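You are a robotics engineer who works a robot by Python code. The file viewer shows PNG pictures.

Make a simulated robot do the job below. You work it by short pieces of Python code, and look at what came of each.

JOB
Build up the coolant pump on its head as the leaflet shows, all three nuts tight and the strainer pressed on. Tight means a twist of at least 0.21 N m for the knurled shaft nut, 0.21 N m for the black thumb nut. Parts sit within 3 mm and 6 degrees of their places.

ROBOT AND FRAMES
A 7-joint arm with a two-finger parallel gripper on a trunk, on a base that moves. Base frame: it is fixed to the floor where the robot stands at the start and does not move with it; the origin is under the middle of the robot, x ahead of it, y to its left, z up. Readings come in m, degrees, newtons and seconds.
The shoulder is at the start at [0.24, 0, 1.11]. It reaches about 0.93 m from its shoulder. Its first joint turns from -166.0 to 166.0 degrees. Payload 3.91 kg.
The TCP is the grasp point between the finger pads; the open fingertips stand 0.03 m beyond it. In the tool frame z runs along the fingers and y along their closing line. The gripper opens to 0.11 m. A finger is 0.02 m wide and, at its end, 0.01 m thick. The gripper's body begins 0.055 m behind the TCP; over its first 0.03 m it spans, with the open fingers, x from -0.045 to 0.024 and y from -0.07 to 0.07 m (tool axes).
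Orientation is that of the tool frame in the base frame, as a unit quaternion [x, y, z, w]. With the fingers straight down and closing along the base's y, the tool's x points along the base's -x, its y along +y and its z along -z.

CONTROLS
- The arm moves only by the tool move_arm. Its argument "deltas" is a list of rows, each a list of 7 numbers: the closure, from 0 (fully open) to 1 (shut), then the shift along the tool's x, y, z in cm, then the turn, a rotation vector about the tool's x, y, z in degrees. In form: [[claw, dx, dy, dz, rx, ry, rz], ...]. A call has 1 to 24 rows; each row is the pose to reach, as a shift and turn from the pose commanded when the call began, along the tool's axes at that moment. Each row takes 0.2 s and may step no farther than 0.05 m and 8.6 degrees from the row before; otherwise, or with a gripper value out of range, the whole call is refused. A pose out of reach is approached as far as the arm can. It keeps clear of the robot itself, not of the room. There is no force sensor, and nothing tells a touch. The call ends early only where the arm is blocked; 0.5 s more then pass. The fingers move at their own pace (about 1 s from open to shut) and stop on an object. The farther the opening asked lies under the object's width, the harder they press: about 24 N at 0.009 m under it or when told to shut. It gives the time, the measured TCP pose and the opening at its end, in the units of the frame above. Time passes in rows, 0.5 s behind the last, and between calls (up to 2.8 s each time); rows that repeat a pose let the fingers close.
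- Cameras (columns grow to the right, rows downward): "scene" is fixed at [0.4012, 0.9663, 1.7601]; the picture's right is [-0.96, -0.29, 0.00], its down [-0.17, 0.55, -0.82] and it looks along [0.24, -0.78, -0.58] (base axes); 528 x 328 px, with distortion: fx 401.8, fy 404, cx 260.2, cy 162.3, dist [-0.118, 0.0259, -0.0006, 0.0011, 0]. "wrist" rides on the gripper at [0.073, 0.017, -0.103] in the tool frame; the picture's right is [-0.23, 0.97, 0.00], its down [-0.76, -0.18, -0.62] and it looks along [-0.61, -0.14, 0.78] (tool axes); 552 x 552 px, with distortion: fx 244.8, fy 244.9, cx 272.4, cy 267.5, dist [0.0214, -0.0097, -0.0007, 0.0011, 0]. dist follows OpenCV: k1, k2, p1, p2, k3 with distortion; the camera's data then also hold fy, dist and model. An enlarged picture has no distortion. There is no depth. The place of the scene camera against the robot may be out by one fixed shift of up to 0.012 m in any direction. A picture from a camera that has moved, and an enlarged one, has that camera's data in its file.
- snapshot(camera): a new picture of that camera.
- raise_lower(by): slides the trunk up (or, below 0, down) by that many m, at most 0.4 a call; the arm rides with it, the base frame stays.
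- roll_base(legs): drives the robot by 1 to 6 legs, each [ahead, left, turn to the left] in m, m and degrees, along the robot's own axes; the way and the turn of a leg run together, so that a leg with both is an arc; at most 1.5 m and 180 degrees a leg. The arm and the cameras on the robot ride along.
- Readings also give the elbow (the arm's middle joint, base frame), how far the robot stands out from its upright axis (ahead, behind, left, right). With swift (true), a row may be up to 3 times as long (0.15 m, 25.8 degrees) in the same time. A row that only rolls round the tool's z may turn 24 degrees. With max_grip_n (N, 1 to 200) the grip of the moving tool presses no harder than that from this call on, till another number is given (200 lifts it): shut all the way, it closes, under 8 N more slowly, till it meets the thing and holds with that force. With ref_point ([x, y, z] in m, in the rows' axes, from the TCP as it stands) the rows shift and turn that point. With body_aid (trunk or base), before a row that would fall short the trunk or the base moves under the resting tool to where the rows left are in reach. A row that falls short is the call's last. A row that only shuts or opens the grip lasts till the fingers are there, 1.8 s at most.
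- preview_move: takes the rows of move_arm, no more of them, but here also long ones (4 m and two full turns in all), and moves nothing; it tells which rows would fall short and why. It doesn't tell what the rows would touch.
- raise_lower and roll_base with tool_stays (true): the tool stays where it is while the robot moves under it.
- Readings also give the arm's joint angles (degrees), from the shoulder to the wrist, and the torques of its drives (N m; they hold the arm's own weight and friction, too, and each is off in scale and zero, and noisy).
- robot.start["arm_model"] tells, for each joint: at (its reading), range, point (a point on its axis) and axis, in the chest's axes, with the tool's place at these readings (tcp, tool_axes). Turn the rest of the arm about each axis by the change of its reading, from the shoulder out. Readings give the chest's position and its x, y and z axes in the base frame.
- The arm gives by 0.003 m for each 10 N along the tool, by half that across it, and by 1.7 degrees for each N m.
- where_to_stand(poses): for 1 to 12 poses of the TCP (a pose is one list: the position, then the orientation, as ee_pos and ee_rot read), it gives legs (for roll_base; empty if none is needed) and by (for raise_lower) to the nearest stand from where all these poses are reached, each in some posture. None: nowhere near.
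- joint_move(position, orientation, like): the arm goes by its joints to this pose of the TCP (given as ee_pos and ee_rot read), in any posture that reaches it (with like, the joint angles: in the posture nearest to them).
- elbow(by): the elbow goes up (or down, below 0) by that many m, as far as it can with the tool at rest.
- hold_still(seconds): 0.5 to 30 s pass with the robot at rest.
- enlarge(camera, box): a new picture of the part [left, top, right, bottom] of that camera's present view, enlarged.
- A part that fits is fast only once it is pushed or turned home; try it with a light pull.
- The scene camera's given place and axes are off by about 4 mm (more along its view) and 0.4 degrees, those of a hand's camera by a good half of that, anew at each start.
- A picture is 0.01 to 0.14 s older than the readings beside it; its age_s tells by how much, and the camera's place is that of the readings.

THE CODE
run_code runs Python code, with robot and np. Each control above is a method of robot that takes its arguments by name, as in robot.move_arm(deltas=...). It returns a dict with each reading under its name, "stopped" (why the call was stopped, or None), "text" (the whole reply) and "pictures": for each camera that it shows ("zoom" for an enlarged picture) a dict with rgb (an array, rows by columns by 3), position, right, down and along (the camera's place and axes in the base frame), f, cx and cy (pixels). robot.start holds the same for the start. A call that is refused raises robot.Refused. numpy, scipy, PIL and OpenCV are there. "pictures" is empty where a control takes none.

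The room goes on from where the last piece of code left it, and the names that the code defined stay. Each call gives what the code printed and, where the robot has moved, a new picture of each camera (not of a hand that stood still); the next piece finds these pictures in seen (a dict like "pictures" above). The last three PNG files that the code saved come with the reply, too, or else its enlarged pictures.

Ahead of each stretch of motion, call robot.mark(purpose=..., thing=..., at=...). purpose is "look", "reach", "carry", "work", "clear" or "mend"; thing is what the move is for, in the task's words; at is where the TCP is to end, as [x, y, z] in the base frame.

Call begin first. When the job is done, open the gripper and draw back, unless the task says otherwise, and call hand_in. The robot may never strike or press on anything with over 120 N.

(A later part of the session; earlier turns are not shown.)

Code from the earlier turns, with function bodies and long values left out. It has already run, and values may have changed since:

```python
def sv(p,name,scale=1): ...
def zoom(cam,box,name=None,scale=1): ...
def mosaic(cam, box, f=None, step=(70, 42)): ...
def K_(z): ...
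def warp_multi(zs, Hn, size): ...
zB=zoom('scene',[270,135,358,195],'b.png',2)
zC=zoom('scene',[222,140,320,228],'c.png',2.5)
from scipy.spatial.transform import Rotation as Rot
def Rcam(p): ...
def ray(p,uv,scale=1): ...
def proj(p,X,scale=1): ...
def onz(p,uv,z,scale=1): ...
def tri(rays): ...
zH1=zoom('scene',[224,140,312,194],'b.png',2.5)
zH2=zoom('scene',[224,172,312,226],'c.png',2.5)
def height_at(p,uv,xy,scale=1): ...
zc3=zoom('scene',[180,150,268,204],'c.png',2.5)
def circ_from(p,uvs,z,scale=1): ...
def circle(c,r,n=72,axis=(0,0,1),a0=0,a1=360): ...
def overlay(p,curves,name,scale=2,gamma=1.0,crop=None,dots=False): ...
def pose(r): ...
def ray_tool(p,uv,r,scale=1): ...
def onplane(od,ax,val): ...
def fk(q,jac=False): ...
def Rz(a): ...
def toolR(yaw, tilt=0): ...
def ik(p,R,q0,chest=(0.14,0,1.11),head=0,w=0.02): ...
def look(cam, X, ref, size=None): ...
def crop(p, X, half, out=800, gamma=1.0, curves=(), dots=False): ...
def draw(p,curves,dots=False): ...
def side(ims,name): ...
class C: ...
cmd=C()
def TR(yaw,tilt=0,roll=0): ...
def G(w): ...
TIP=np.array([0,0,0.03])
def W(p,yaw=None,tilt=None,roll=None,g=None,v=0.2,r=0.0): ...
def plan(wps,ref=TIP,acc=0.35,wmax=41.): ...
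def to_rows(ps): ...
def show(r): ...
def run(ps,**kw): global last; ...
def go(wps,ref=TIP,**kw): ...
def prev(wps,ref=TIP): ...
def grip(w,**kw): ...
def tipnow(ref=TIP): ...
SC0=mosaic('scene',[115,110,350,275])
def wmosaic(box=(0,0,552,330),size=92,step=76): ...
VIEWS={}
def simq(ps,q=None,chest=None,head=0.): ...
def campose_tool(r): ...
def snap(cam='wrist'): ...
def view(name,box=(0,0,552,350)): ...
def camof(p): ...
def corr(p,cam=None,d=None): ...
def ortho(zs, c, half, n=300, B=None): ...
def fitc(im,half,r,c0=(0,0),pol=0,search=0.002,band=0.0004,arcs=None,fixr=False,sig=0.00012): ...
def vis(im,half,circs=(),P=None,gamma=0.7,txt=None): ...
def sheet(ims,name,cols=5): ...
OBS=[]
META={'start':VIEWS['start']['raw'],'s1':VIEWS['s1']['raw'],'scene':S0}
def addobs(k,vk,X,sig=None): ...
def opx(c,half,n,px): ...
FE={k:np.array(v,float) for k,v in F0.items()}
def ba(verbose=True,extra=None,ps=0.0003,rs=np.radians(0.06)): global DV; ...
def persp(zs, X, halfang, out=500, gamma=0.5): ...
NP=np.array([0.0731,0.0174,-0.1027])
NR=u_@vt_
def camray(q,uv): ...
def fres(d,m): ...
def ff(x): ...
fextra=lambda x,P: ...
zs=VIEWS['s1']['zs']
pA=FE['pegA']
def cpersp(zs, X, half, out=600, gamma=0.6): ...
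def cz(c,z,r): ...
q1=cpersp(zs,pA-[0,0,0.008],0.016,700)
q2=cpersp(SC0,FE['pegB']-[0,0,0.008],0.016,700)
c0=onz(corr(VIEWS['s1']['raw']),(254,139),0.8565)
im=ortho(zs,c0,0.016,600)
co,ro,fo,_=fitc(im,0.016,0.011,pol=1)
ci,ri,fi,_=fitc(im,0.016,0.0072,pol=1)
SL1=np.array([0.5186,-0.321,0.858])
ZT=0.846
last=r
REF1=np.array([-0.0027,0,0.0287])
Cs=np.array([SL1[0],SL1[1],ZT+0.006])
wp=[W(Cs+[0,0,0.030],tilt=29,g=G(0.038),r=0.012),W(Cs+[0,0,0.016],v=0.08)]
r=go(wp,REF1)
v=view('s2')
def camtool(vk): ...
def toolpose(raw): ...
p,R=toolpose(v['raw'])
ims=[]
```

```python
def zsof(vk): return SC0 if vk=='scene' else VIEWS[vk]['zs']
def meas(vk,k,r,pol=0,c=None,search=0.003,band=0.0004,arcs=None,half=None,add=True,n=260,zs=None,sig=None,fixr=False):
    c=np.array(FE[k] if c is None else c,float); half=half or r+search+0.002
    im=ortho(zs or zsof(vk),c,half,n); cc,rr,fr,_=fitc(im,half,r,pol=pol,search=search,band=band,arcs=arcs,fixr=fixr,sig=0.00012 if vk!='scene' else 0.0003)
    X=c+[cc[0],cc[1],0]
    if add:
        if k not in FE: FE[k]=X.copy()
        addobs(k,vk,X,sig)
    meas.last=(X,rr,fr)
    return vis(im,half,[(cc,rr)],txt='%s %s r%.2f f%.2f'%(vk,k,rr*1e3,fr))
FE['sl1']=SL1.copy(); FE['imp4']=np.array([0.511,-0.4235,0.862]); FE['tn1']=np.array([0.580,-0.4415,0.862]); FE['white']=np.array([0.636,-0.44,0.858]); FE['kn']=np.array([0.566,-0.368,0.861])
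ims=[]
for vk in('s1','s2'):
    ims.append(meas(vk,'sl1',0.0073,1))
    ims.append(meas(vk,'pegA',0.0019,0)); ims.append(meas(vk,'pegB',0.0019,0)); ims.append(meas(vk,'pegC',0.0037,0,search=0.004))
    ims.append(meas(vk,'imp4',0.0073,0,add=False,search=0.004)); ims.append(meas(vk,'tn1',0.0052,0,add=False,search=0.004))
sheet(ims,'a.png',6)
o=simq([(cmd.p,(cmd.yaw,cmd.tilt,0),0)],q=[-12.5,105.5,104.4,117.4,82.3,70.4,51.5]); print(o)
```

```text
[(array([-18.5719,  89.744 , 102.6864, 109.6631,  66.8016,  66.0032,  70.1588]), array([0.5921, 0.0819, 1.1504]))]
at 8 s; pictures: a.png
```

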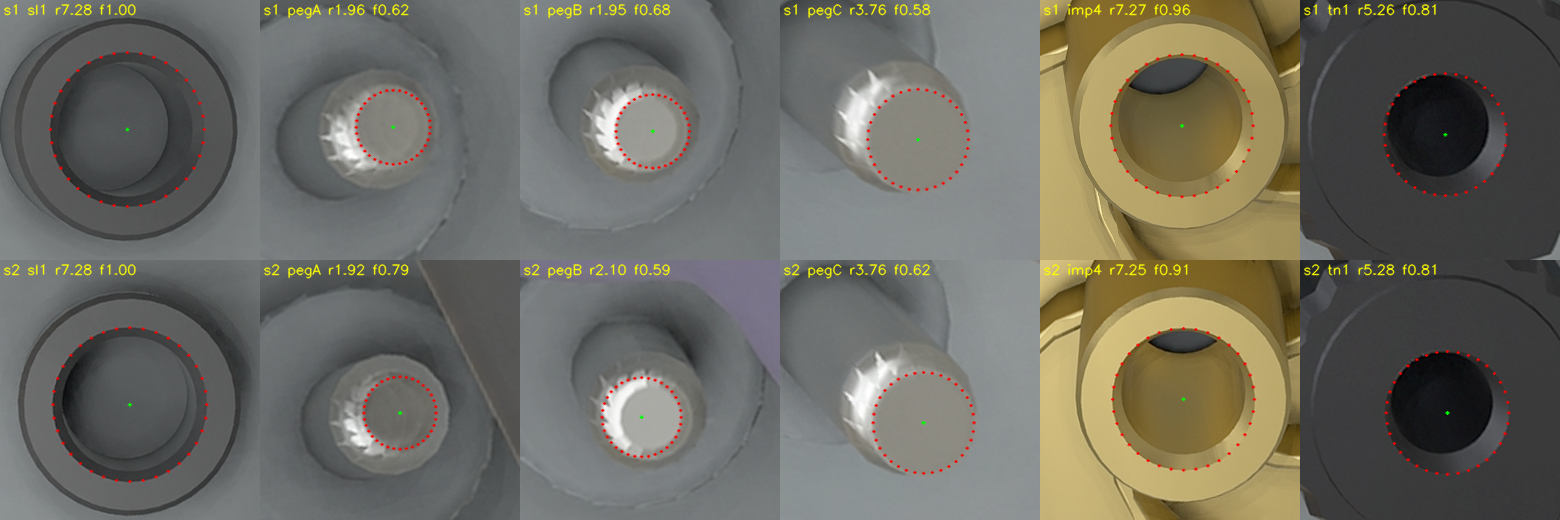

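```python
ims=[]
for vk in('s1','s2'):
    ims.append(meas(vk,'pegA',0.0016,0,band=0.0002)); ims.append(meas(vk,'pegB',0.0016,0,band=0.0002)); ims.append(meas(vk,'pegC',0.0035,0,search=0.004,band=0.0002))
    ims.append(meas(vk,'imp4',0.0073,0,search=0.004)); ims.append(meas(vk,'tn1',0.0052,0,search=0.004))
ims.append(meas('s1','white',0.0073,0,search=0.004)); ims.append(meas('s1','kn',0.0075,0,search=0.004))
for k,r in(('imp4',0.0073),('white',0.0073),('kn',0.0075)): ims.append(meas('start',k,r,0,search=0.003,add=False))
sheet(ims,'a.png',5)
addobs('scr1','s2',opx(FE['scr1'],0.008,250,(125,161)))
ba(extra=fextra,ps=0.0007,rs=np.radians(0.12))
def solved_tool(vk):
    p,R=toolpose(META[vk]); o=np.array(META[vk]['position']); D=DV[vk]; Q=Rot.from_rotvec(D[3:]).as_matrix()
    return o+D[:3]+Q@(p-o),Q@R
for vk in('s1','s2'):
    p,R=solved_tool(vk); cp,cR=VIEWS[vk]['cmd']; print(vk,(p-cp)*1e3,np.degrees(Rot.from_matrix(R@cR.T).as_rotvec()))
```

```text
wrist [-0.8685 -0.3378  3.3947] [ 0.1082 -0.2133  0.2569] sd [0.5179 0.5689 0.6291] [0.131  0.1184 0.1056]
scene [ 3.1892 -4.1621  4.8276] [ 0.0361  0.434  -0.1274] cost 17.029794547254628
cu [ 0.647  -0.2477  0.8624] [1.1 0.9 1.2] [('start', 0.8), ('s1', 0.7), ('scene', 0.6)]
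imp4 [ 0.5124 -0.4227  0.8636] [0.8 1.6 2.2] [('s1', 0.3), ('s2', 0.3)]
kn [ 0.5677 -0.3695  0.8624] [21.9 13.7 42.9] [('s1', 0.0)]
pegA [ 0.5558 -0.2961  0.8616] [0.8 0.8 1.1] [('start', 0.7), ('scene', 0.7), ('s1', 3.8), ('s2', 1.6)]
pegB [ 0.538  -0.3639  0.8617] [0.8 0.8 1.1] [('start', 0.7), ('scene', 0.2), ('s1', 1.4), ('s2', 1.0)]
pegC [ 0.6644 -0.4703  0.8616] [1.1 1.  1.2] [('start', 1.7), ('scene', 0.6), ('s1', 0.6), ('s2', 0.6)]
scr1 [ 0.4673 -0.4454  0.8498] [0.8 0.8 1.1] [('start', 1.2), ('scene', 0.5), ('s2', 1.0)]
scr2 [ 0.5363 -0.1899  0.8505] [0.9 1.  1.2] [('s1', 0.0), ('scene', 0.0)]
sl1 [ 0.5184 -0.3215  0.8619] [0.8 0.7 2.3] [('s1', 0.3), ('s2', 0.3)]
tn1 [ 0.5807 -0.4414  0.864 ] [1.4 1.9 2.3] [('s1', 0.3), ('s2', 0.3)]
w1 [ 0.6103 -0.3831  0.8621] [1.  0.8 1.1] [('start', 0.6), ('s1', 0.4), ('scene', 0.2)]
w2 [ 0.6282 -0.3153  0.8616] [1.  0.9 1.2] [('start', 0.0), ('scene', 0.0)]
white [ 0.637  -0.4406  0.8594] [29.7 24.  32.4] [('s1', 0.0)]
s1 [ 0.48 -0.44  0.1 ] [-0.04 -0.02 -0.08]
s2 [-0.37  0.56 -0.26] [-0.02 -0.08  0.03]
start [-0.09 -0.04  0.15] [0.04 0.06 0.05]
s1 [ 0.4384 -0.7421  0.786 ] [-0.0442  0.0825 -0.2371]
s2 [ 0.759  -0.2237 -1.3322] [ 0.2362 -0.1163 -0.2014]
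at 8 s; pictures: a.png
```

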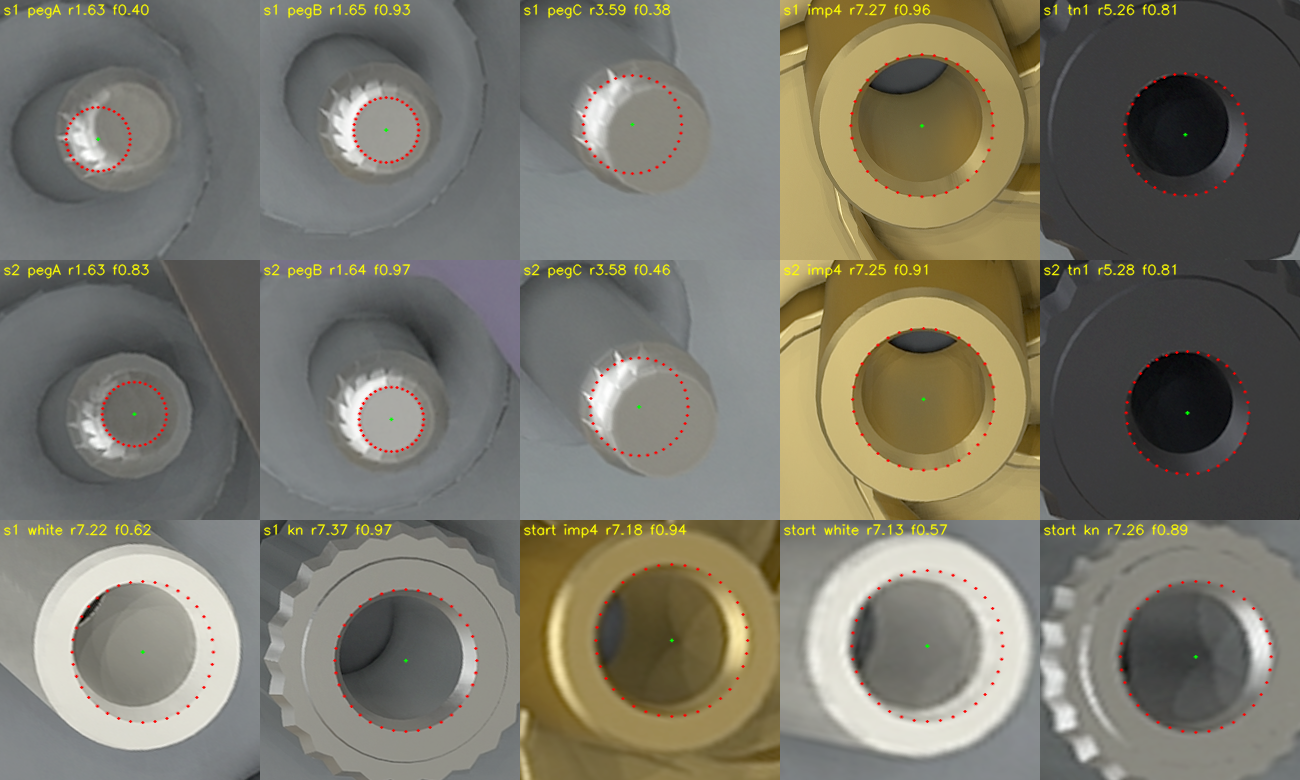

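```python
ims=[meas('s1','pegA',0.0019,0),meas('s1','pegC',0.0037,0,search=0.001),meas('s2','pegC',0.0037,0,search=0.002),meas('start','imp4',0.0072,0),meas('start','kn',0.0073,0),meas('start','white',0.0072,0)]
ims+=[meas('scene','imp4',0.0105,0,search=0.002,add=False),meas('scene','kn',0.0073,0,search=0.002,add=False),meas('scene','white',0.0105,0,search=0.002,add=False),meas('scene','tn1',0.0045,0,search=0.002,add=False)]
sheet(ims,'a.png',5)
ba(extra=fextra,ps=0.0007,rs=np.radians(0.12))
for vk in('s1','s2'):
    p,R=solved_tool(vk); cp,cR=VIEWS[vk]['cmd']; print(vk,(p-cp)*1e3,np.degrees(Rot.from_matrix(R@cR.T).as_rotvec()))
p,R=toolpose(META['s2']); meas('s2','sl1',0.0073,1,c=[*FE['sl1'][:2],0.8585],add=False); X,rr,_=meas.last
print(X,rr,'move needed',X-[0,0,0.006]-(p+R@REF1))
```

```text
wrist [-1.0917 -0.323   3.182 ] [ 0.0996 -0.1052  0.2458] sd [0.5129 0.5668 0.6415] [0.1295 0.1136 0.1069]
scene [ 5.9677 -2.8386  3.5261] [ 0.0879  0.3298 -0.1368] cost 9.666528789290803
cu [ 0.6467 -0.2473  0.8627] [1.  0.9 1.2] [('start', 0.7), ('s1', 0.3), ('scene', 0.2)]
imp4 [ 0.5125 -0.4227  0.8635] [0.8 0.8 1. ] [('s1', 0.4), ('s2', 0.5), ('start', 0.2)]
kn [ 0.5669 -0.3689  0.8636] [1.  0.8 1.3] [('s1', 0.2), ('start', 0.2)]
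pegA [ 0.5562 -0.2957  0.8623] [0.8 0.8 1.1] [('start', 0.8), ('scene', 0.7), ('s2', 0.2), ('s1', 0.9)]
pegB [ 0.538  -0.3637  0.8621] [0.8 0.8 1.1] [('start', 0.5), ('scene', 0.2), ('s1', 0.4), ('s2', 0.2)]
pegC [ 0.6647 -0.4699  0.8623] [1.1 1.  1.2] [('start', 0.8), ('scene', 0.3), ('s1', 1.8), ('s2', 0.8)]
scr1 [ 0.4673 -0.445   0.8502] [0.8 0.8 1.1] [('start', 0.7), ('scene', 0.2), ('s2', 0.6)]
scr2 [ 0.5357 -0.1898  0.8505] [0.8 1.  1.2] [('s1', 0.3), ('scene', 0.6)]
sl1 [ 0.5187 -0.3215  0.8591] [0.8 0.7 2. ] [('s1', 0.2), ('s2', 0.2)]
tn1 [ 0.5807 -0.4411  0.8641] [1.3 1.7 2.1] [('s1', 0.8), ('s2', 0.8)]
w1 [ 0.6102 -0.3828  0.8625] [1.  0.8 1.1] [('start', 0.1), ('s1', 0.2), ('scene', 0.4)]
w2 [ 0.6282 -0.3149  0.862 ] [1.  0.8 1.2] [('start', 0.1), ('scene', 0.1)]
white [ 0.6362 -0.4396  0.8604] [1.2 0.9 1.3] [('s1', 0.2), ('start', 0.4)]
s1 [-0.06 -0.35 -0.17] [-0.09 -0.15 -0.  ]
s2 [0.14 0.46 0.05] [ 0.08  0.06 -0.05]
start [-0.05 -0.06  0.12] [-0.    0.05  0.03]
s1 [ 0.1003 -0.6448  0.6598] [-0.0995 -0.0445 -0.1569]
s2 [ 0.9647 -0.119  -1.0859] [ 0.3412  0.0197 -0.2809]
[ 0.5187 -0.3223  0.8585] 0.007258257164511754 move needed [-0.0008 -0.0007 -0.0144]
at 8 s; pictures: a.png
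```

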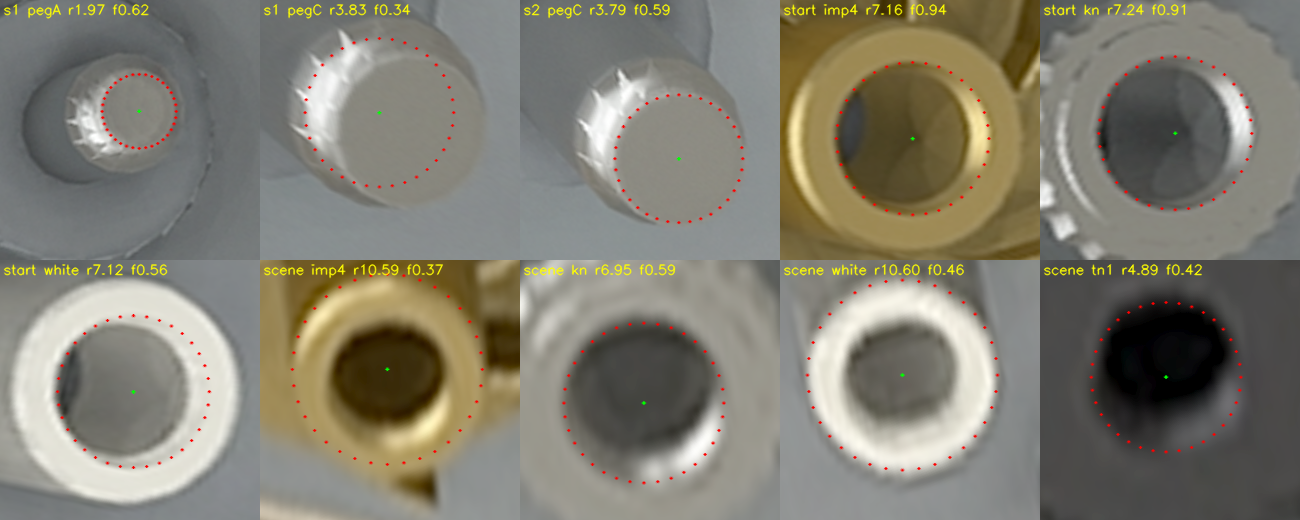

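```python
OBS[:]=[o for o in OBS if not(o[0]=='pegC' and o[1]=='s1')]
ZT=0.8473
go([W(tipnow(REF1)+[-0.0008,-0.0007,-0.0135],v=0.05,g=G(0.034))],REF1)
r=grip(0.010)
v=view('s3',(200,150,380,330)); META['s3']=v['raw']
q=cpersp(v['zs'],cmd.p+cmd.R@REF1,0.03,800); side([q['rgb']],'a.png')
cB=corr(zB); print('tray corner',height_at(cB,(539,613),onz(cB,(539,599),ZT,2)[:2],2))
zh=0.8915; cH2=corr(zH2); cH1=corr(zH1)
b=[onz(cH2,uv,zh,2.5) for uv in [(528,425),(677,272),(816,127)]]
for bb,uv in zip(b,[(529,375),(686,291),(833,96)]): print(bb,height_at(cH1,uv,bb[:2],2.5))
cC=corr(zC); print(np.mean([onz(cC,uv,0.8515,2.5) for uv in[(347,626),(920,478),(672,765),(615,361)]],0))
```

```text
t 9.0 tcp [ 0.5279 -0.3156  0.8799] err mm [-0.2  0.9 -1. ] deg [ 0.12  0.07 -0.17] open 0.0344 stopped None
   q [-18.6, 87.6, 103.2, 109.1, 68.9, 66.4, 70.3] elbow [0.5926, 0.0812, 1.1352] chest z 1.1597 tau [-0.03, 14.93, -10.11, 0.34, -0.44, -0.41, -0.21]
t 9.8 tcp [ 0.5279 -0.3157  0.8798] err mm [-0.2  0.8 -1.1] deg [ 0.12  0.07 -0.17] open 0.0194 stopped None
   q [-18.6, 87.6, 103.2, 109.1, 68.9, 66.4, 70.2] elbow [0.5926, 0.0812, 1.1352] chest z 1.1597 tau [-0.38, 14.53, -10.22, 0.2, -0.52, -0.35, -0.16]
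tray corner [ 0.5306 -0.1815  0.8414]
[ 0.6932 -0.018   0.8915] [ 0.6934 -0.0179  1.0352]
[ 0.6763 -0.0798  0.8915] [ 0.6766 -0.0798  1.0192]
[ 0.6597 -0.1423  0.8915] [ 0.6605 -0.1421  1.0344]
[ 0.6756 -0.0782  0.8515]
at 10 s; pictures: scene, wrist, a.png
```

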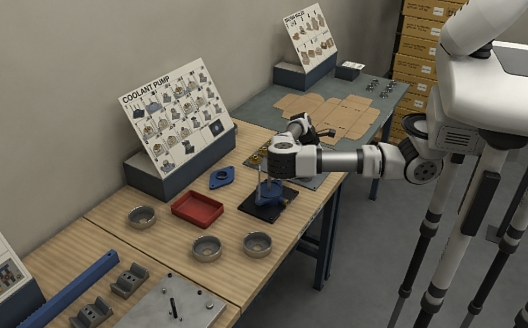

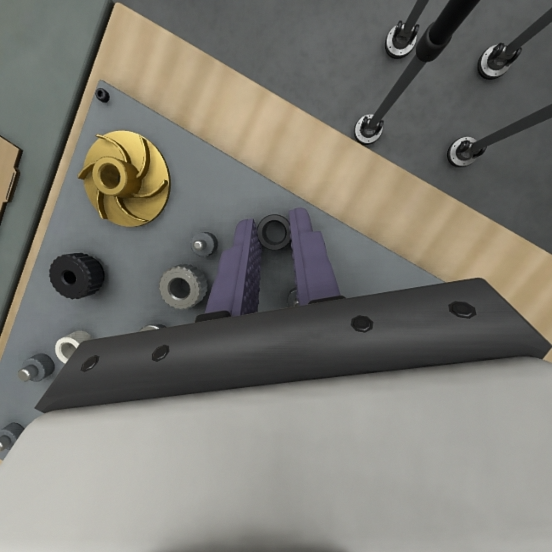

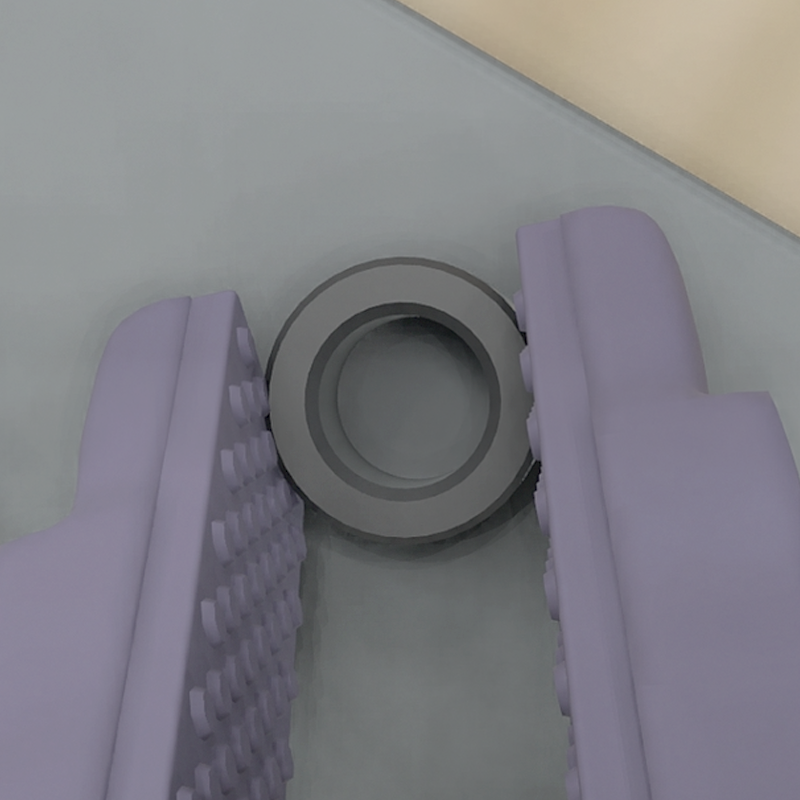

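```python
SH=np.array([0.676,-0.079,1.0195])
def chk(wps,ref=TIP,every=3):
    ps=plan(wps,ref); o=simq(ps,head=HEAD)
    for i in list(range(0,len(o)-1,every))+[len(o)-1]:
        q,e=o[i]; print(i,np.round(ps[i][0],3),np.round(q),np.round(e,3),'clear %.3f'%armclear(q))
    prev(wps,ref)
HEAD=0.
def armclear(q,chest=None):
    chest=np.array(last['chest position'] if chest is None else chest); pts=fk(q)[2]@Rz(HEAD).T+chest
    t=np.linspace(0,1,30)[:,None]; seg=np.vstack([pts[1]*(1-t)+pts[3]*t,pts[3]*(1-t)+pts[5]*t])
    rods=np.array([[0.6932,-0.017,1.035],[0.660,-0.142,1.035],[0.676,-0.079,1.02]])
    d=seg[:,None,:]-rods[None]; d[...,2]=np.maximum(d[...,2],0)
    return np.linalg.norm(d,axis=2).min()
c=tipnow(REF1)
wp=[W(c+[0,0,0.06],r=0.03,v=0.15),W([0.60,-0.13,1.085],yaw=305,r=0.06),W([*SH[:2],1.068],yaw=345,r=0.015),W([*SH[:2],1.042],v=0.08)]
chk(wp,REF1)
```

```text
0 [ 0.528 -0.316  0.888] [-19.  88. 103. 109.  68.  67.  70.] [0.592 0.082 1.14 ] clear 0.077
3 [ 0.536 -0.295  0.959] [-25.  94.  96. 116.  64.  66.  60.] [0.579 0.123 1.182] clear 0.125
6 [ 0.552 -0.244  1.001] [-39. 101.  92. 125.  64.  58.  40.] [0.537 0.196 1.225] clear 0.158
9 [ 0.568 -0.196  1.042] [-52. 109.  87. 132.  65.  52.  19.] [0.477 0.247 1.276] clear 0.210
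12 [ 0.584 -0.15   1.083] [-64. 117.  80. 137.  65.  48.  -2.] [0.409 0.27  1.331] clear 0.267
15 [ 0.61  -0.112  1.104] [-72. 127.  78. 137.  67.  43. -24.] [0.361 0.257 1.384] clear 0.292
18 [ 0.651 -0.084  1.098] [-70. 140.  85. 135.  73.  38. -50.] [0.353 0.205 1.436] clear 0.278
21 [ 0.665 -0.076  1.068] [-63. 144.  96. 134.  81.  34. -64.] [0.37  0.177 1.447] clear 0.249
22 rows: every row is in reach
at 10 s; pictures: scene, wrist
```

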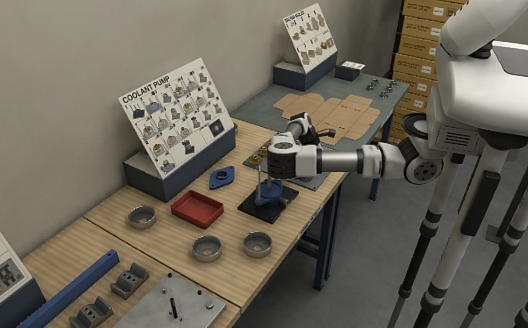

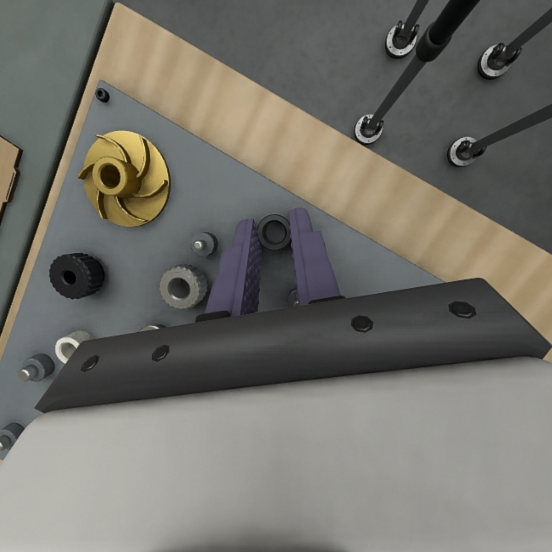

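```python
robot.mark(purpose='carry',thing='first black sleeve',at=[0.665,-0.076,0.925])
r=go(wp,REF1)
v=view('p1'); META['p1']=v['raw']
q=cpersp(v['zs'],cmd.p+cmd.R@REF1,0.02,800); side([q['rgb']],'a.png')
sv(zoom('scene',[225,95,335,215]),'c.png',2.5)
```

```text
t 14.7 tcp [ 0.6652 -0.0759  1.068 ] err mm [ 0.4  0.1 -0.4] deg [-0.01  0.03 -0.08] open 0.0193 stopped None
   q [-61.4, 105.0, 80.6, 134.5, 98.4, 71.9, -63.7] elbow [0.4349, 0.2878, 1.2628] chest z 1.1619 tau [-0.08, 11.18, -9.05, -3.31, 0.44, -0.49, -0.11]
at 15 s; pictures: scene, wrist, a.png, c.png
```

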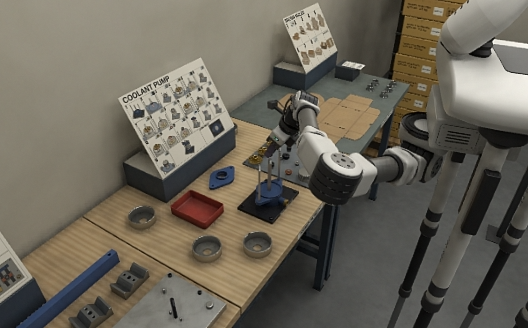

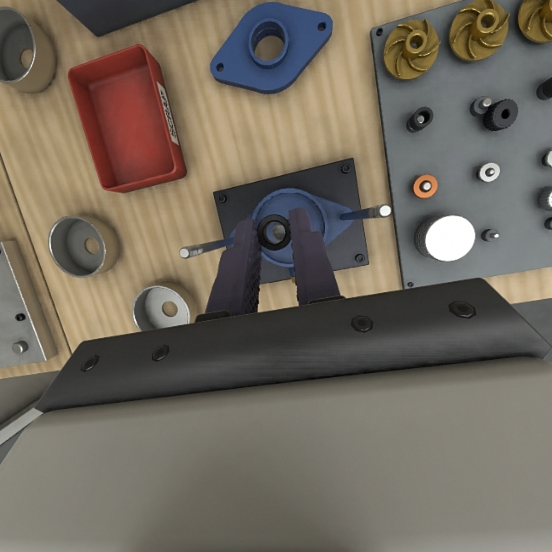

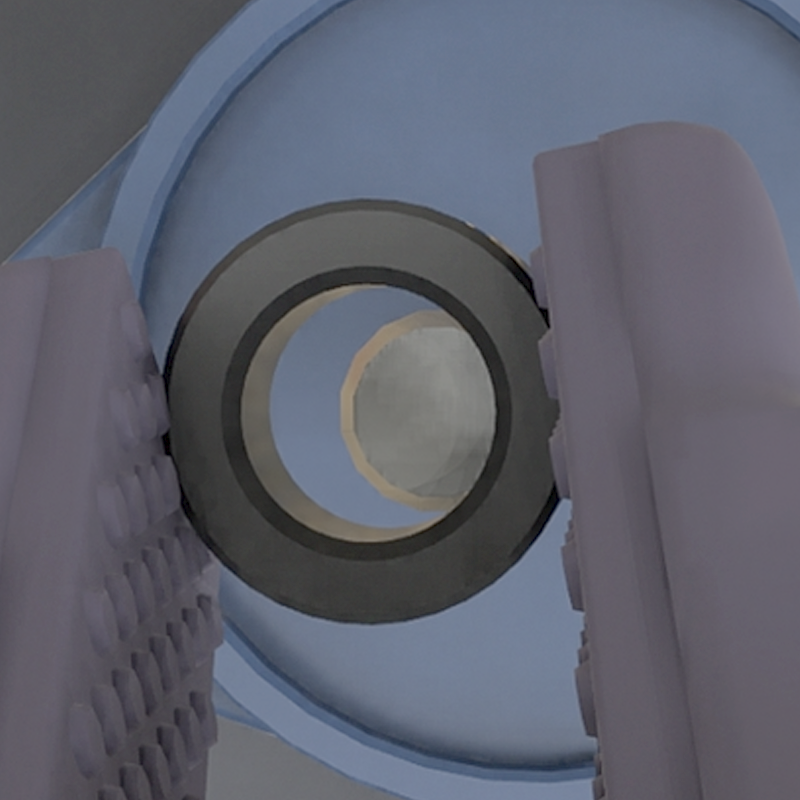

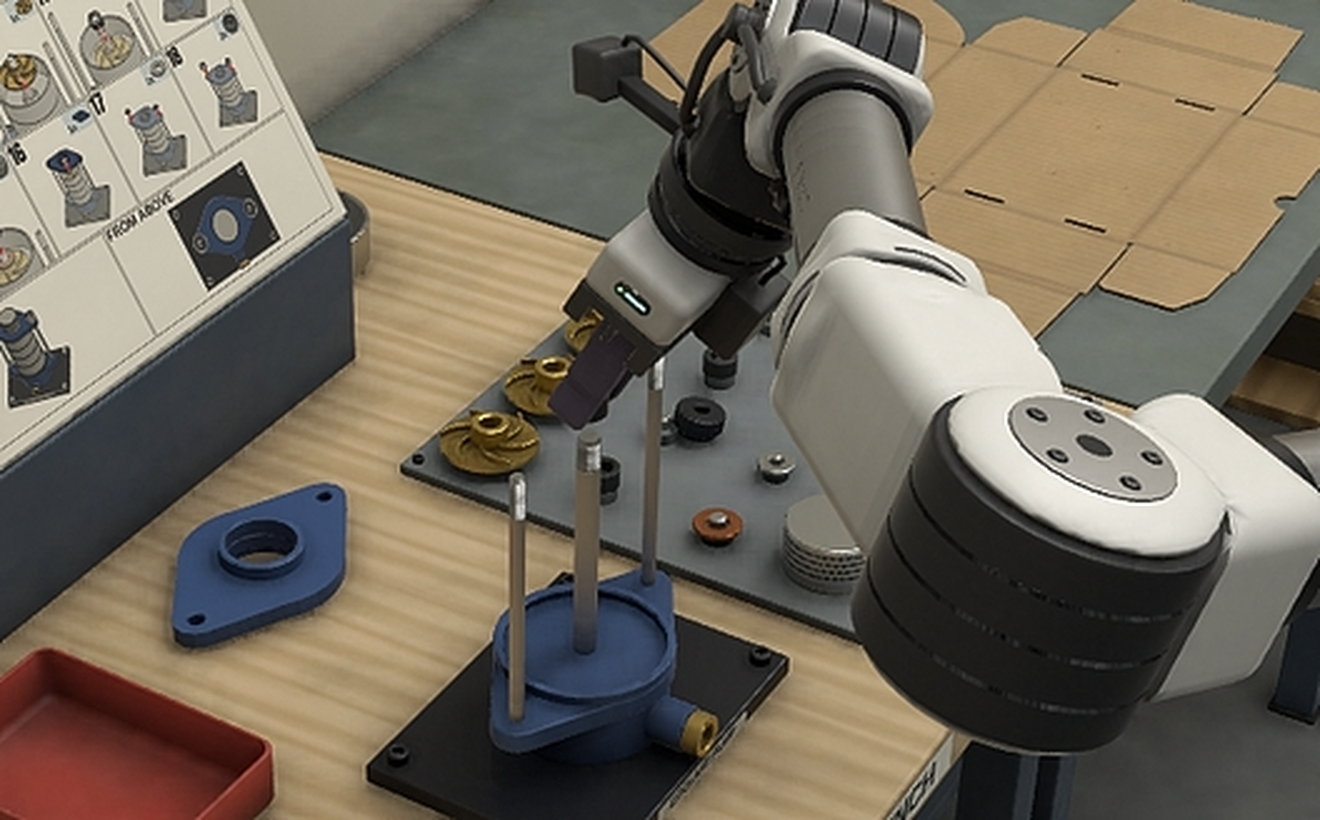

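```python
FE['rodL']=np.array([0.6932,-0.017,1.035]); FE['rodR']=np.array([0.660,-0.142,1.035]); FE['shaft']=SH.copy(); FE['rim']=np.array([0.676,-0.079,0.8965])
FE['ps1']=onz(cH2,(267,499),0.8575,2.5); FE['ps2']=onz(cH2,(706,684),0.8575,2.5); FE['ps3']=onz(cH2,(1060,283),0.8575,2.5)
FE['scr3']=onz(cH1,(312,334),0.8503,2.5)
FE['covL']=onz(corr(zc3),(490,538),0.8555,2.5); FE['covR']=onz(corr(zc3),(768,269),0.8555,2.5)
ks=['rodL','rodR','shaft','ps2','ps3','scr2','scr3','covL','covR','pegA','w2','cu']
ims=[]
for vk in('p1','scene'):
    for k in ks:
        ims.append(vis(ortho(zsof(vk),FE[k],0.009,250),0.009,txt=vk+' '+k,gamma=0.6))
sheet(ims,'a.png',6)
```

```text
at 15 s; pictures: a.png
```

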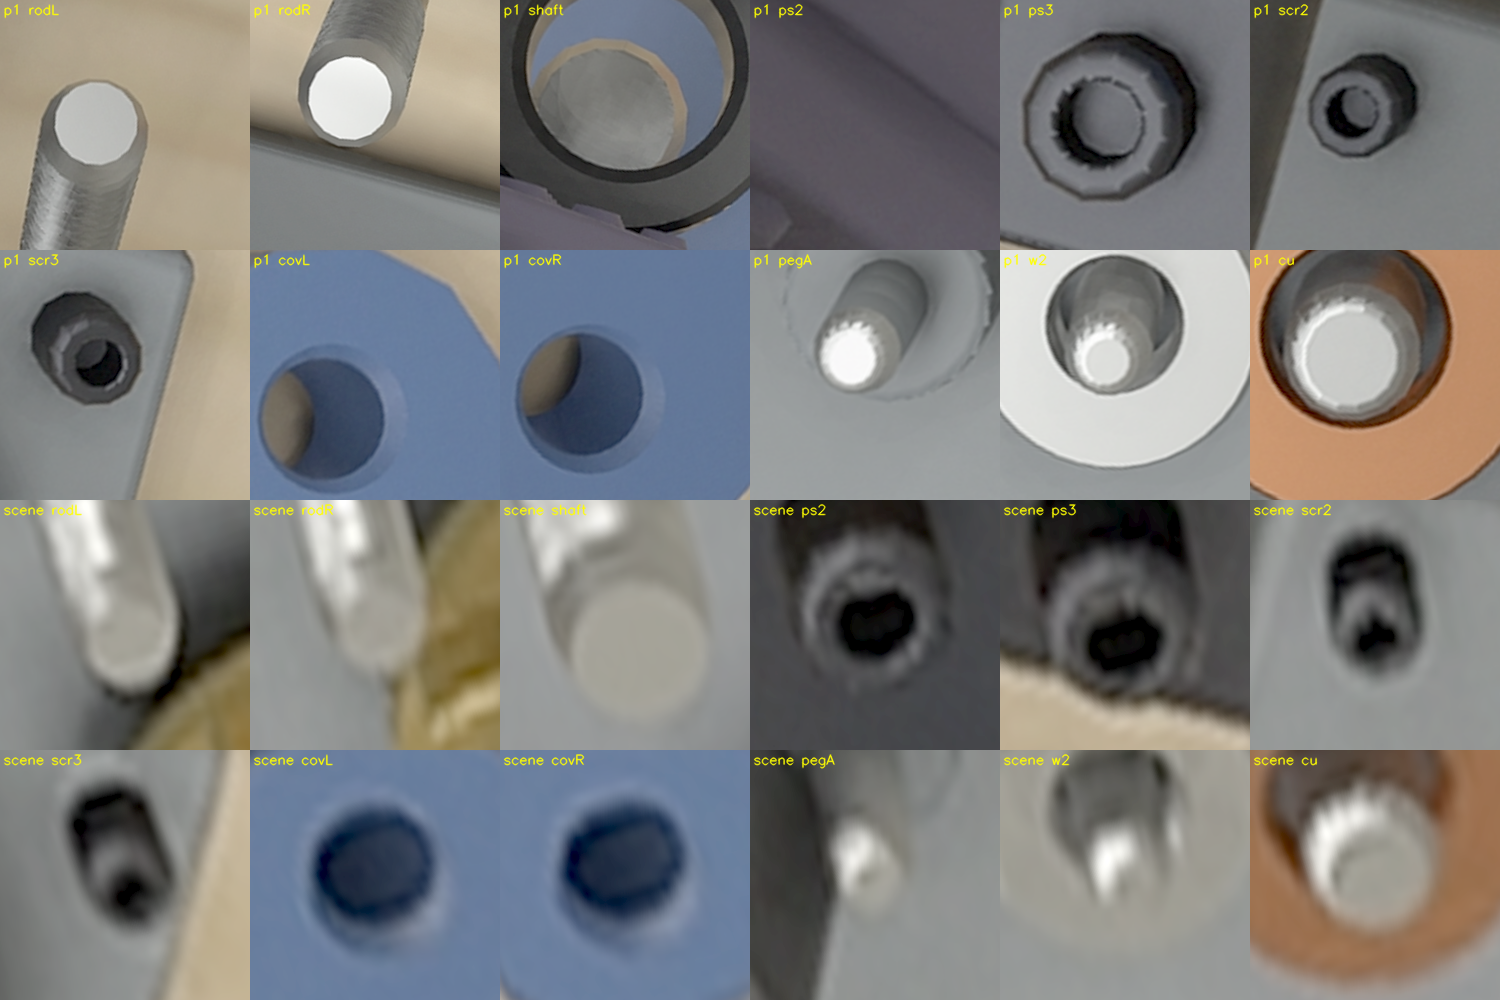

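```python
pk={'p1':{'rodL':(96,123),'rodR':(100,98),'shaft':(106,110),'ps3':(99,123),'scr2':(103,111),'scr3':(99,112),'covL':(83,168),'covR':(91,149),'pegA':(98,107),'w2':(107,112),'cu':(102,106)},
'scene':{'rodL':(131,141),'rodR':(134,128),'shaft':(139,149),'ps3':(122,133),'scr3':(125,139),'covL':(130,130),'covR':(128,124)}}
for vk,d in pk.items():
    for k,px in d.items(): addobs(k,vk,opx(FE[k],0.009,250,px))
def ex2(x,P):
    zs=np.array([P[k][2] for k in('pegA','pegB','pegC','w1','w2','cu')]); z2=np.array([P[k][2] for k in('scr1','scr2','scr3')])
    return np.r_[fextra(x,P),(zs-zs.mean())/0.0003,(z2-z2.mean())/0.0003,(P['rodL'][2]-P['rodR'][2])/0.0001,((P['rodL']+P['rodR'])/2-P['shaft'])[:2]/0.0001,(P['covL'][2]-P['covR'][2])/0.0002]
ba(extra=ex2,ps=0.0007,rs=np.radians(0.12))
print(np.linalg.norm(FE['rodL']-FE['rodR']),np.linalg.norm(FE['covL']-FE['covR']))
for vk in('s1','s2','p1'):
    p,R=solved_tool(vk); cp,cR=VIEWS[vk]['cmd']; print(vk,(p-cp)*1e3,np.degrees(Rot.from_matrix(R@cR.T).as_rotvec()))
```

```text
wrist [-0.8259 -0.6366  3.1697] [ 0.1339 -0.1178  0.2104] sd [0.4887 0.512  0.6403] [0.0965 0.0899 0.1016]
scene [ 9.8364 -0.1858  3.9049] [ 0.1592  0.2141 -0.2069] cost 12.729909013195705
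covL [ 0.8916 -0.0878  0.8514] [1.2 1.  1.2] [('p1', 0.2), ('scene', 0.3)]
covR [ 0.8663 -0.2132  0.8514] [1.1 0.9 1.2] [('p1', 0.1), ('scene', 0.2)]
cu [ 0.6459 -0.247   0.8622] [0.6 0.6 1. ] [('start', 1.0), ('s1', 0.3), ('scene', 0.4), ('p1', 0.1)]
imp4 [ 0.5119 -0.4223  0.8634] [0.6 0.7 1. ] [('s1', 0.3), ('s2', 0.4), ('start', 0.3)]
kn [ 0.5662 -0.3686  0.8635] [0.8 0.7 1.3] [('s1', 0.0), ('start', 0.0)]
pegA [ 0.5554 -0.2954  0.8621] [0.6 0.6 1. ] [('start', 0.6), ('scene', 0.6), ('s2', 0.1), ('s1', 1.3), ('p1', 1.1)]
pegB [ 0.5373 -0.3633  0.862 ] [0.6 0.6 1. ] [('start', 0.6), ('scene', 0.3), ('s1', 0.4), ('s2', 0.1)]
pegC [ 0.6644 -0.4695  0.8622] [0.9 0.8 1. ] [('start', 0.4), ('scene', 0.2), ('s2', 0.3)]
ps3 [ 0.5977 -0.1444  0.8567] [0.6 0.6 1.2] [('p1', 0.1), ('scene', 0.2)]
rodL [ 0.6919 -0.0172  1.0348] [0.7 0.8 1. ] [('p1', 0.8), ('scene', 0.3)]
rodR [ 0.6589 -0.1408  1.0348] [0.6 0.6 1. ] [('p1', 0.6), ('scene', 0.9)]
scr1 [ 0.4668 -0.4447  0.8502] [0.7 0.8 1. ] [('start', 0.9), ('scene', 0.2), ('s2', 0.5)]
scr2 [ 0.535  -0.1896  0.8502] [0.6 0.6 1. ] [('s1', 0.2), ('scene', 0.1), ('p1', 0.2)]
scr3 [ 0.8284 -0.268   0.8503] [1.  0.9 1. ] [('p1', 0.3), ('scene', 0.5)]
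shaft [ 0.6754 -0.0789  1.02  ] [0.7 0.6 1.1] [('p1', 1.4), ('scene', 0.4)]
sl1 [ 0.5179 -0.3212  0.8591] [0.6 0.6 2. ] [('s1', 0.1), ('s2', 0.1)]
tn1 [ 0.5804 -0.4411  0.8634] [1.3 1.8 2.2] [('s1', 0.3), ('s2', 0.3)]
w1 [ 0.6095 -0.3824  0.8621] [0.7 0.7 1. ] [('start', 0.4), ('s1', 0.6), ('scene', 0.8)]
w2 [ 0.6276 -0.3147  0.8619] [0.7 0.7 1. ] [('start', 0.8), ('scene', 0.8), ('p1', 0.9)]
white [ 0.6355 -0.4391  0.8601] [1.  0.8 1.2] [('s1', 0.1), ('start', 0.2)]
p1 [ 0.35 -0.32  0.21] [-0.   -0.02 -0.02]
s1 [-0.03 -0.31 -0.18] [-0.05 -0.04  0.01]
s2 [-0.22  0.68 -0.09] [0.07 0.03 0.01]
start [-0.04  0.04  0.08] [-0.02  0.04  0.04]
0.12786598458649767 0.12794975110098764
s1 [-0.0591 -0.517   0.5213] [-0.057   0.06   -0.1492]
s2 [ 0.6761  0.0935 -1.2109] [ 0.3303 -0.0089 -0.2262]
p1 [-0.1167  1.4763 -1.8768] [-0.1426  0.1989 -0.1841]
at 15 s; pictures: none, as the robot has not moved
```

```python
for vk in('start','s1','s2','s3','p1'): print(vk,camtool(vk))
def dvfix(vk,X):  # from BA frame to the frame of that view's own camera data
    o=np.array(META[vk]['position']); D=DV[vk]; return o+Rot.from_rotvec(D[3:]).as_matrix().T@(np.array(X)-o-D[:3])
p,R=toolpose(META['p1']); c=p+R@REF1
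ims=[meas('p1','x',0.00727,1,c=c+[0,0,0.006],add=False,n=400)]; Xt,rt,_=meas.last
cam=corr(META['p1'])['position']; Xt=cam+(Xt-cam)*0.00727/rt
ims.append(meas('p1','x',0.0063,0,c=Xt-[0,0,0.011],add=False,arcs=[(0,200)],search=0.0006,band=0.0002,n=400)); Xb=meas.last[0]
sh=dvfix('p1',FE['shaft'])
ims.append(meas('p1','x',0.0049,0,c=sh,add=False,arcs=[(-30,180)],search=0.0005,band=0.0002,n=400)); Xs=meas.last[0]
sheet(ims,'a.png',3)
print('top',Xt,'in tool',R.T@(Xt-p),'bottom',Xb,'shaft',Xs,sh,'offset',(Xs-Xb)*1e3)
zs_=zoom('scene',[255,88,343,142]); q=corr(zs_)
side([draw(crop(q,cam,70,700,0.6),[cam[None],np.array([cam,cam-[0,0,0.024]])])],'b.png')
```

```text
start [ 0.0733  0.0171 -0.1019]
s1 [ 0.073   0.0177 -0.1025]
s2 [ 0.0734  0.0156 -0.1032]
s3 [ 0.0726  0.0171 -0.1033]
p1 [ 0.0714  0.0156 -0.1017]
top [ 0.6763 -0.0777  1.0442] in tool [0.0003 0.0002 0.0255] bottom [ 0.6763 -0.0777  1.0332] shaft [ 0.6749 -0.0788  1.0198] [ 0.675  -0.0786  1.0198] offset [ -1.3727  -1.1109 -13.386 ]
at 15 s; pictures: a.png, b.png
```

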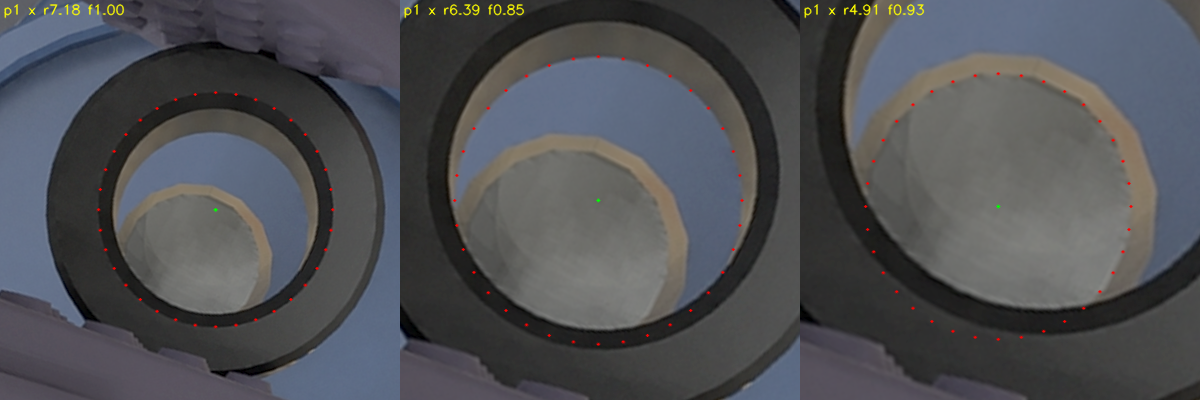

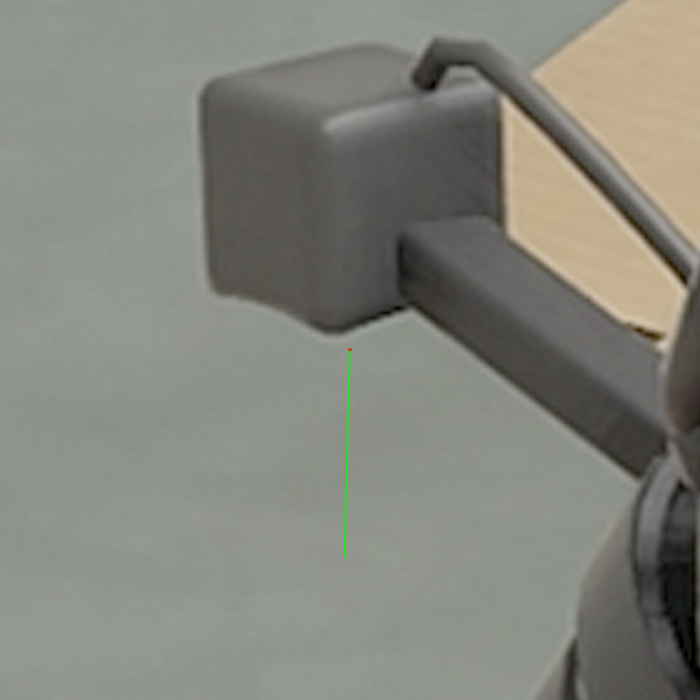

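```python
cH2=corr(zH2); print('floor',height_at(cH2,(677,272),FE['shaft'][:2],2.5),height_at(cH2,(528,425),FE['rodL'][:2],2.5))
c=tipnow(REF1); cx=c[:2]+[-0.00137,-0.00111]
r=go([W([*cx,c[2]-0.008],v=0.04,r=0.002),W([*cx,c[2]-0.034],v=0.025)],REF1)
v=view('p2',(100,150,460,330)); META['p2']=v['raw']
q=cpersp(v['zs'],cmd.p+cmd.R@REF1,0.02,700); side([q['rgb']],'a.png')
```

```text
floor [ 0.6749 -0.0791  0.8913] [ 0.6916 -0.0173  0.8912]
t 16.6 tcp [ 0.6631 -0.0764  1.0339] err mm [-0.4  0.7 -0.5] deg [ 0.02  0.25 -0.08] open 0.0193 stopped None
   q [-60.6, 103.0, 85.7, 135.9, 104.1, 70.3, -66.0] elbow [0.4409, 0.2858, 1.2425] chest z 1.1619 tau [-0.21, 11.97, -9.65, -2.77, 0.46, -0.37, -0.13]
at 17 s; pictures: scene, wrist, a.png
```

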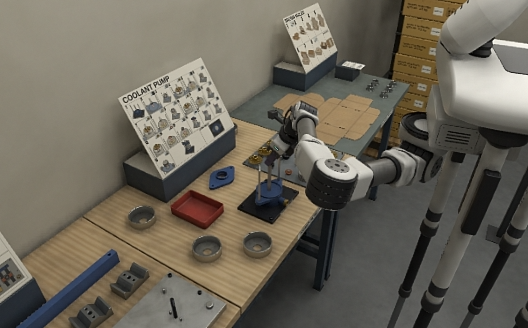

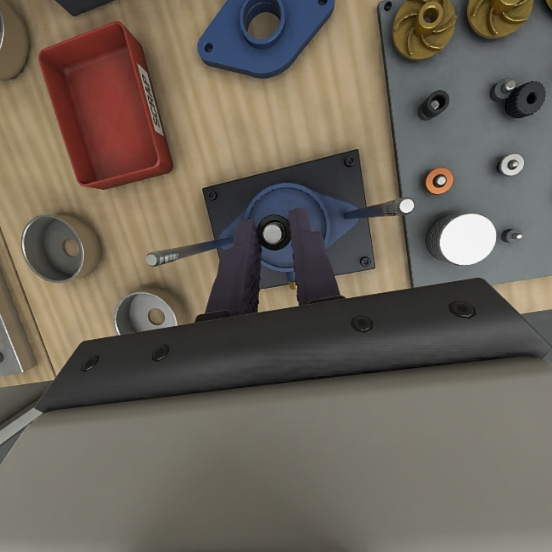

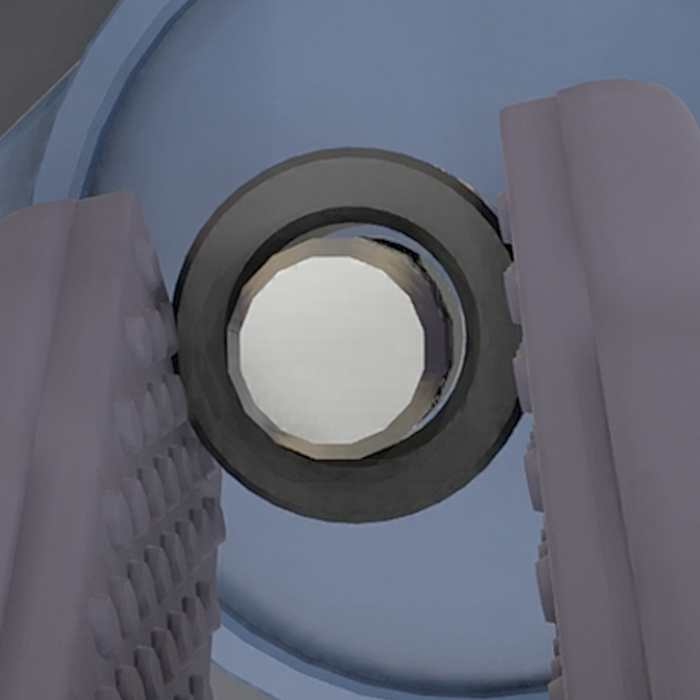

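```python
r=go([W([*cx,0.915],v=0.08),W([*cx,0.9035],v=0.04)],REF1)
v=view('p3',(100,150,460,330)); META['p3']=v['raw']
sv(zoom('scene',[224,140,324,226]),'c.png',2)
for k,c in {'cupC':[0.648,0.146,0.872],'cupB':[0.792,0.204,0.872],'cupA':[1.052,0.142,0.872]}.items(): FE[k]=np.array(c)
ims=[]
for vk in('p1','scene'):
    for k in('cupC','cupB','cupA'):
        ims.append(meas(vk,k,0.0413,0,search=0.006,add=False,n=500)); print(vk,k,meas.last)
sheet(ims,'a.png',3)
```

```text
t 18.9 tcp [ 0.6636 -0.0764  0.9291] err mm [ 0.1  0.7 -0.8] deg [-0.09  0.27 -0.11] open 0.0193 stopped None
   q [-58.0, 94.7, 101.9, 135.8, 123.0, 66.8, -71.2] elbow [0.4589, 0.2847, 1.1846] chest z 1.1619 tau [0.04, 11.89, -9.23, -0.19, 0.4, -0.43, -0.14]
p1 cupC (array([0.6473, 0.142 , 0.872 ]), np.float64(0.04160833726369962), 0.4888888888888889)
p1 cupB (array([0.7863, 0.203 , 0.872 ]), np.float64(0.04152912452809441), 0.9111111111111111)
p1 cupA (array([1.0503, 0.1378, 0.872 ]), np.float64(0.0415051148689487), 0.15555555555555556)
scene cupC (array([0.6465, 0.147 , 0.872 ]), np.float64(0.040938928429095064), 0.5333333333333333)
scene cupB (array([0.786 , 0.2087, 0.872 ]), np.float64(0.040911146828834816), 0.5111111111111111)
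scene cupA (array([1.0459, 0.147 , 0.872 ]), np.float64(0.041238154133097234), 0.3333333333333333)
at 19 s; pictures: scene, wrist, c.png, a.png
```

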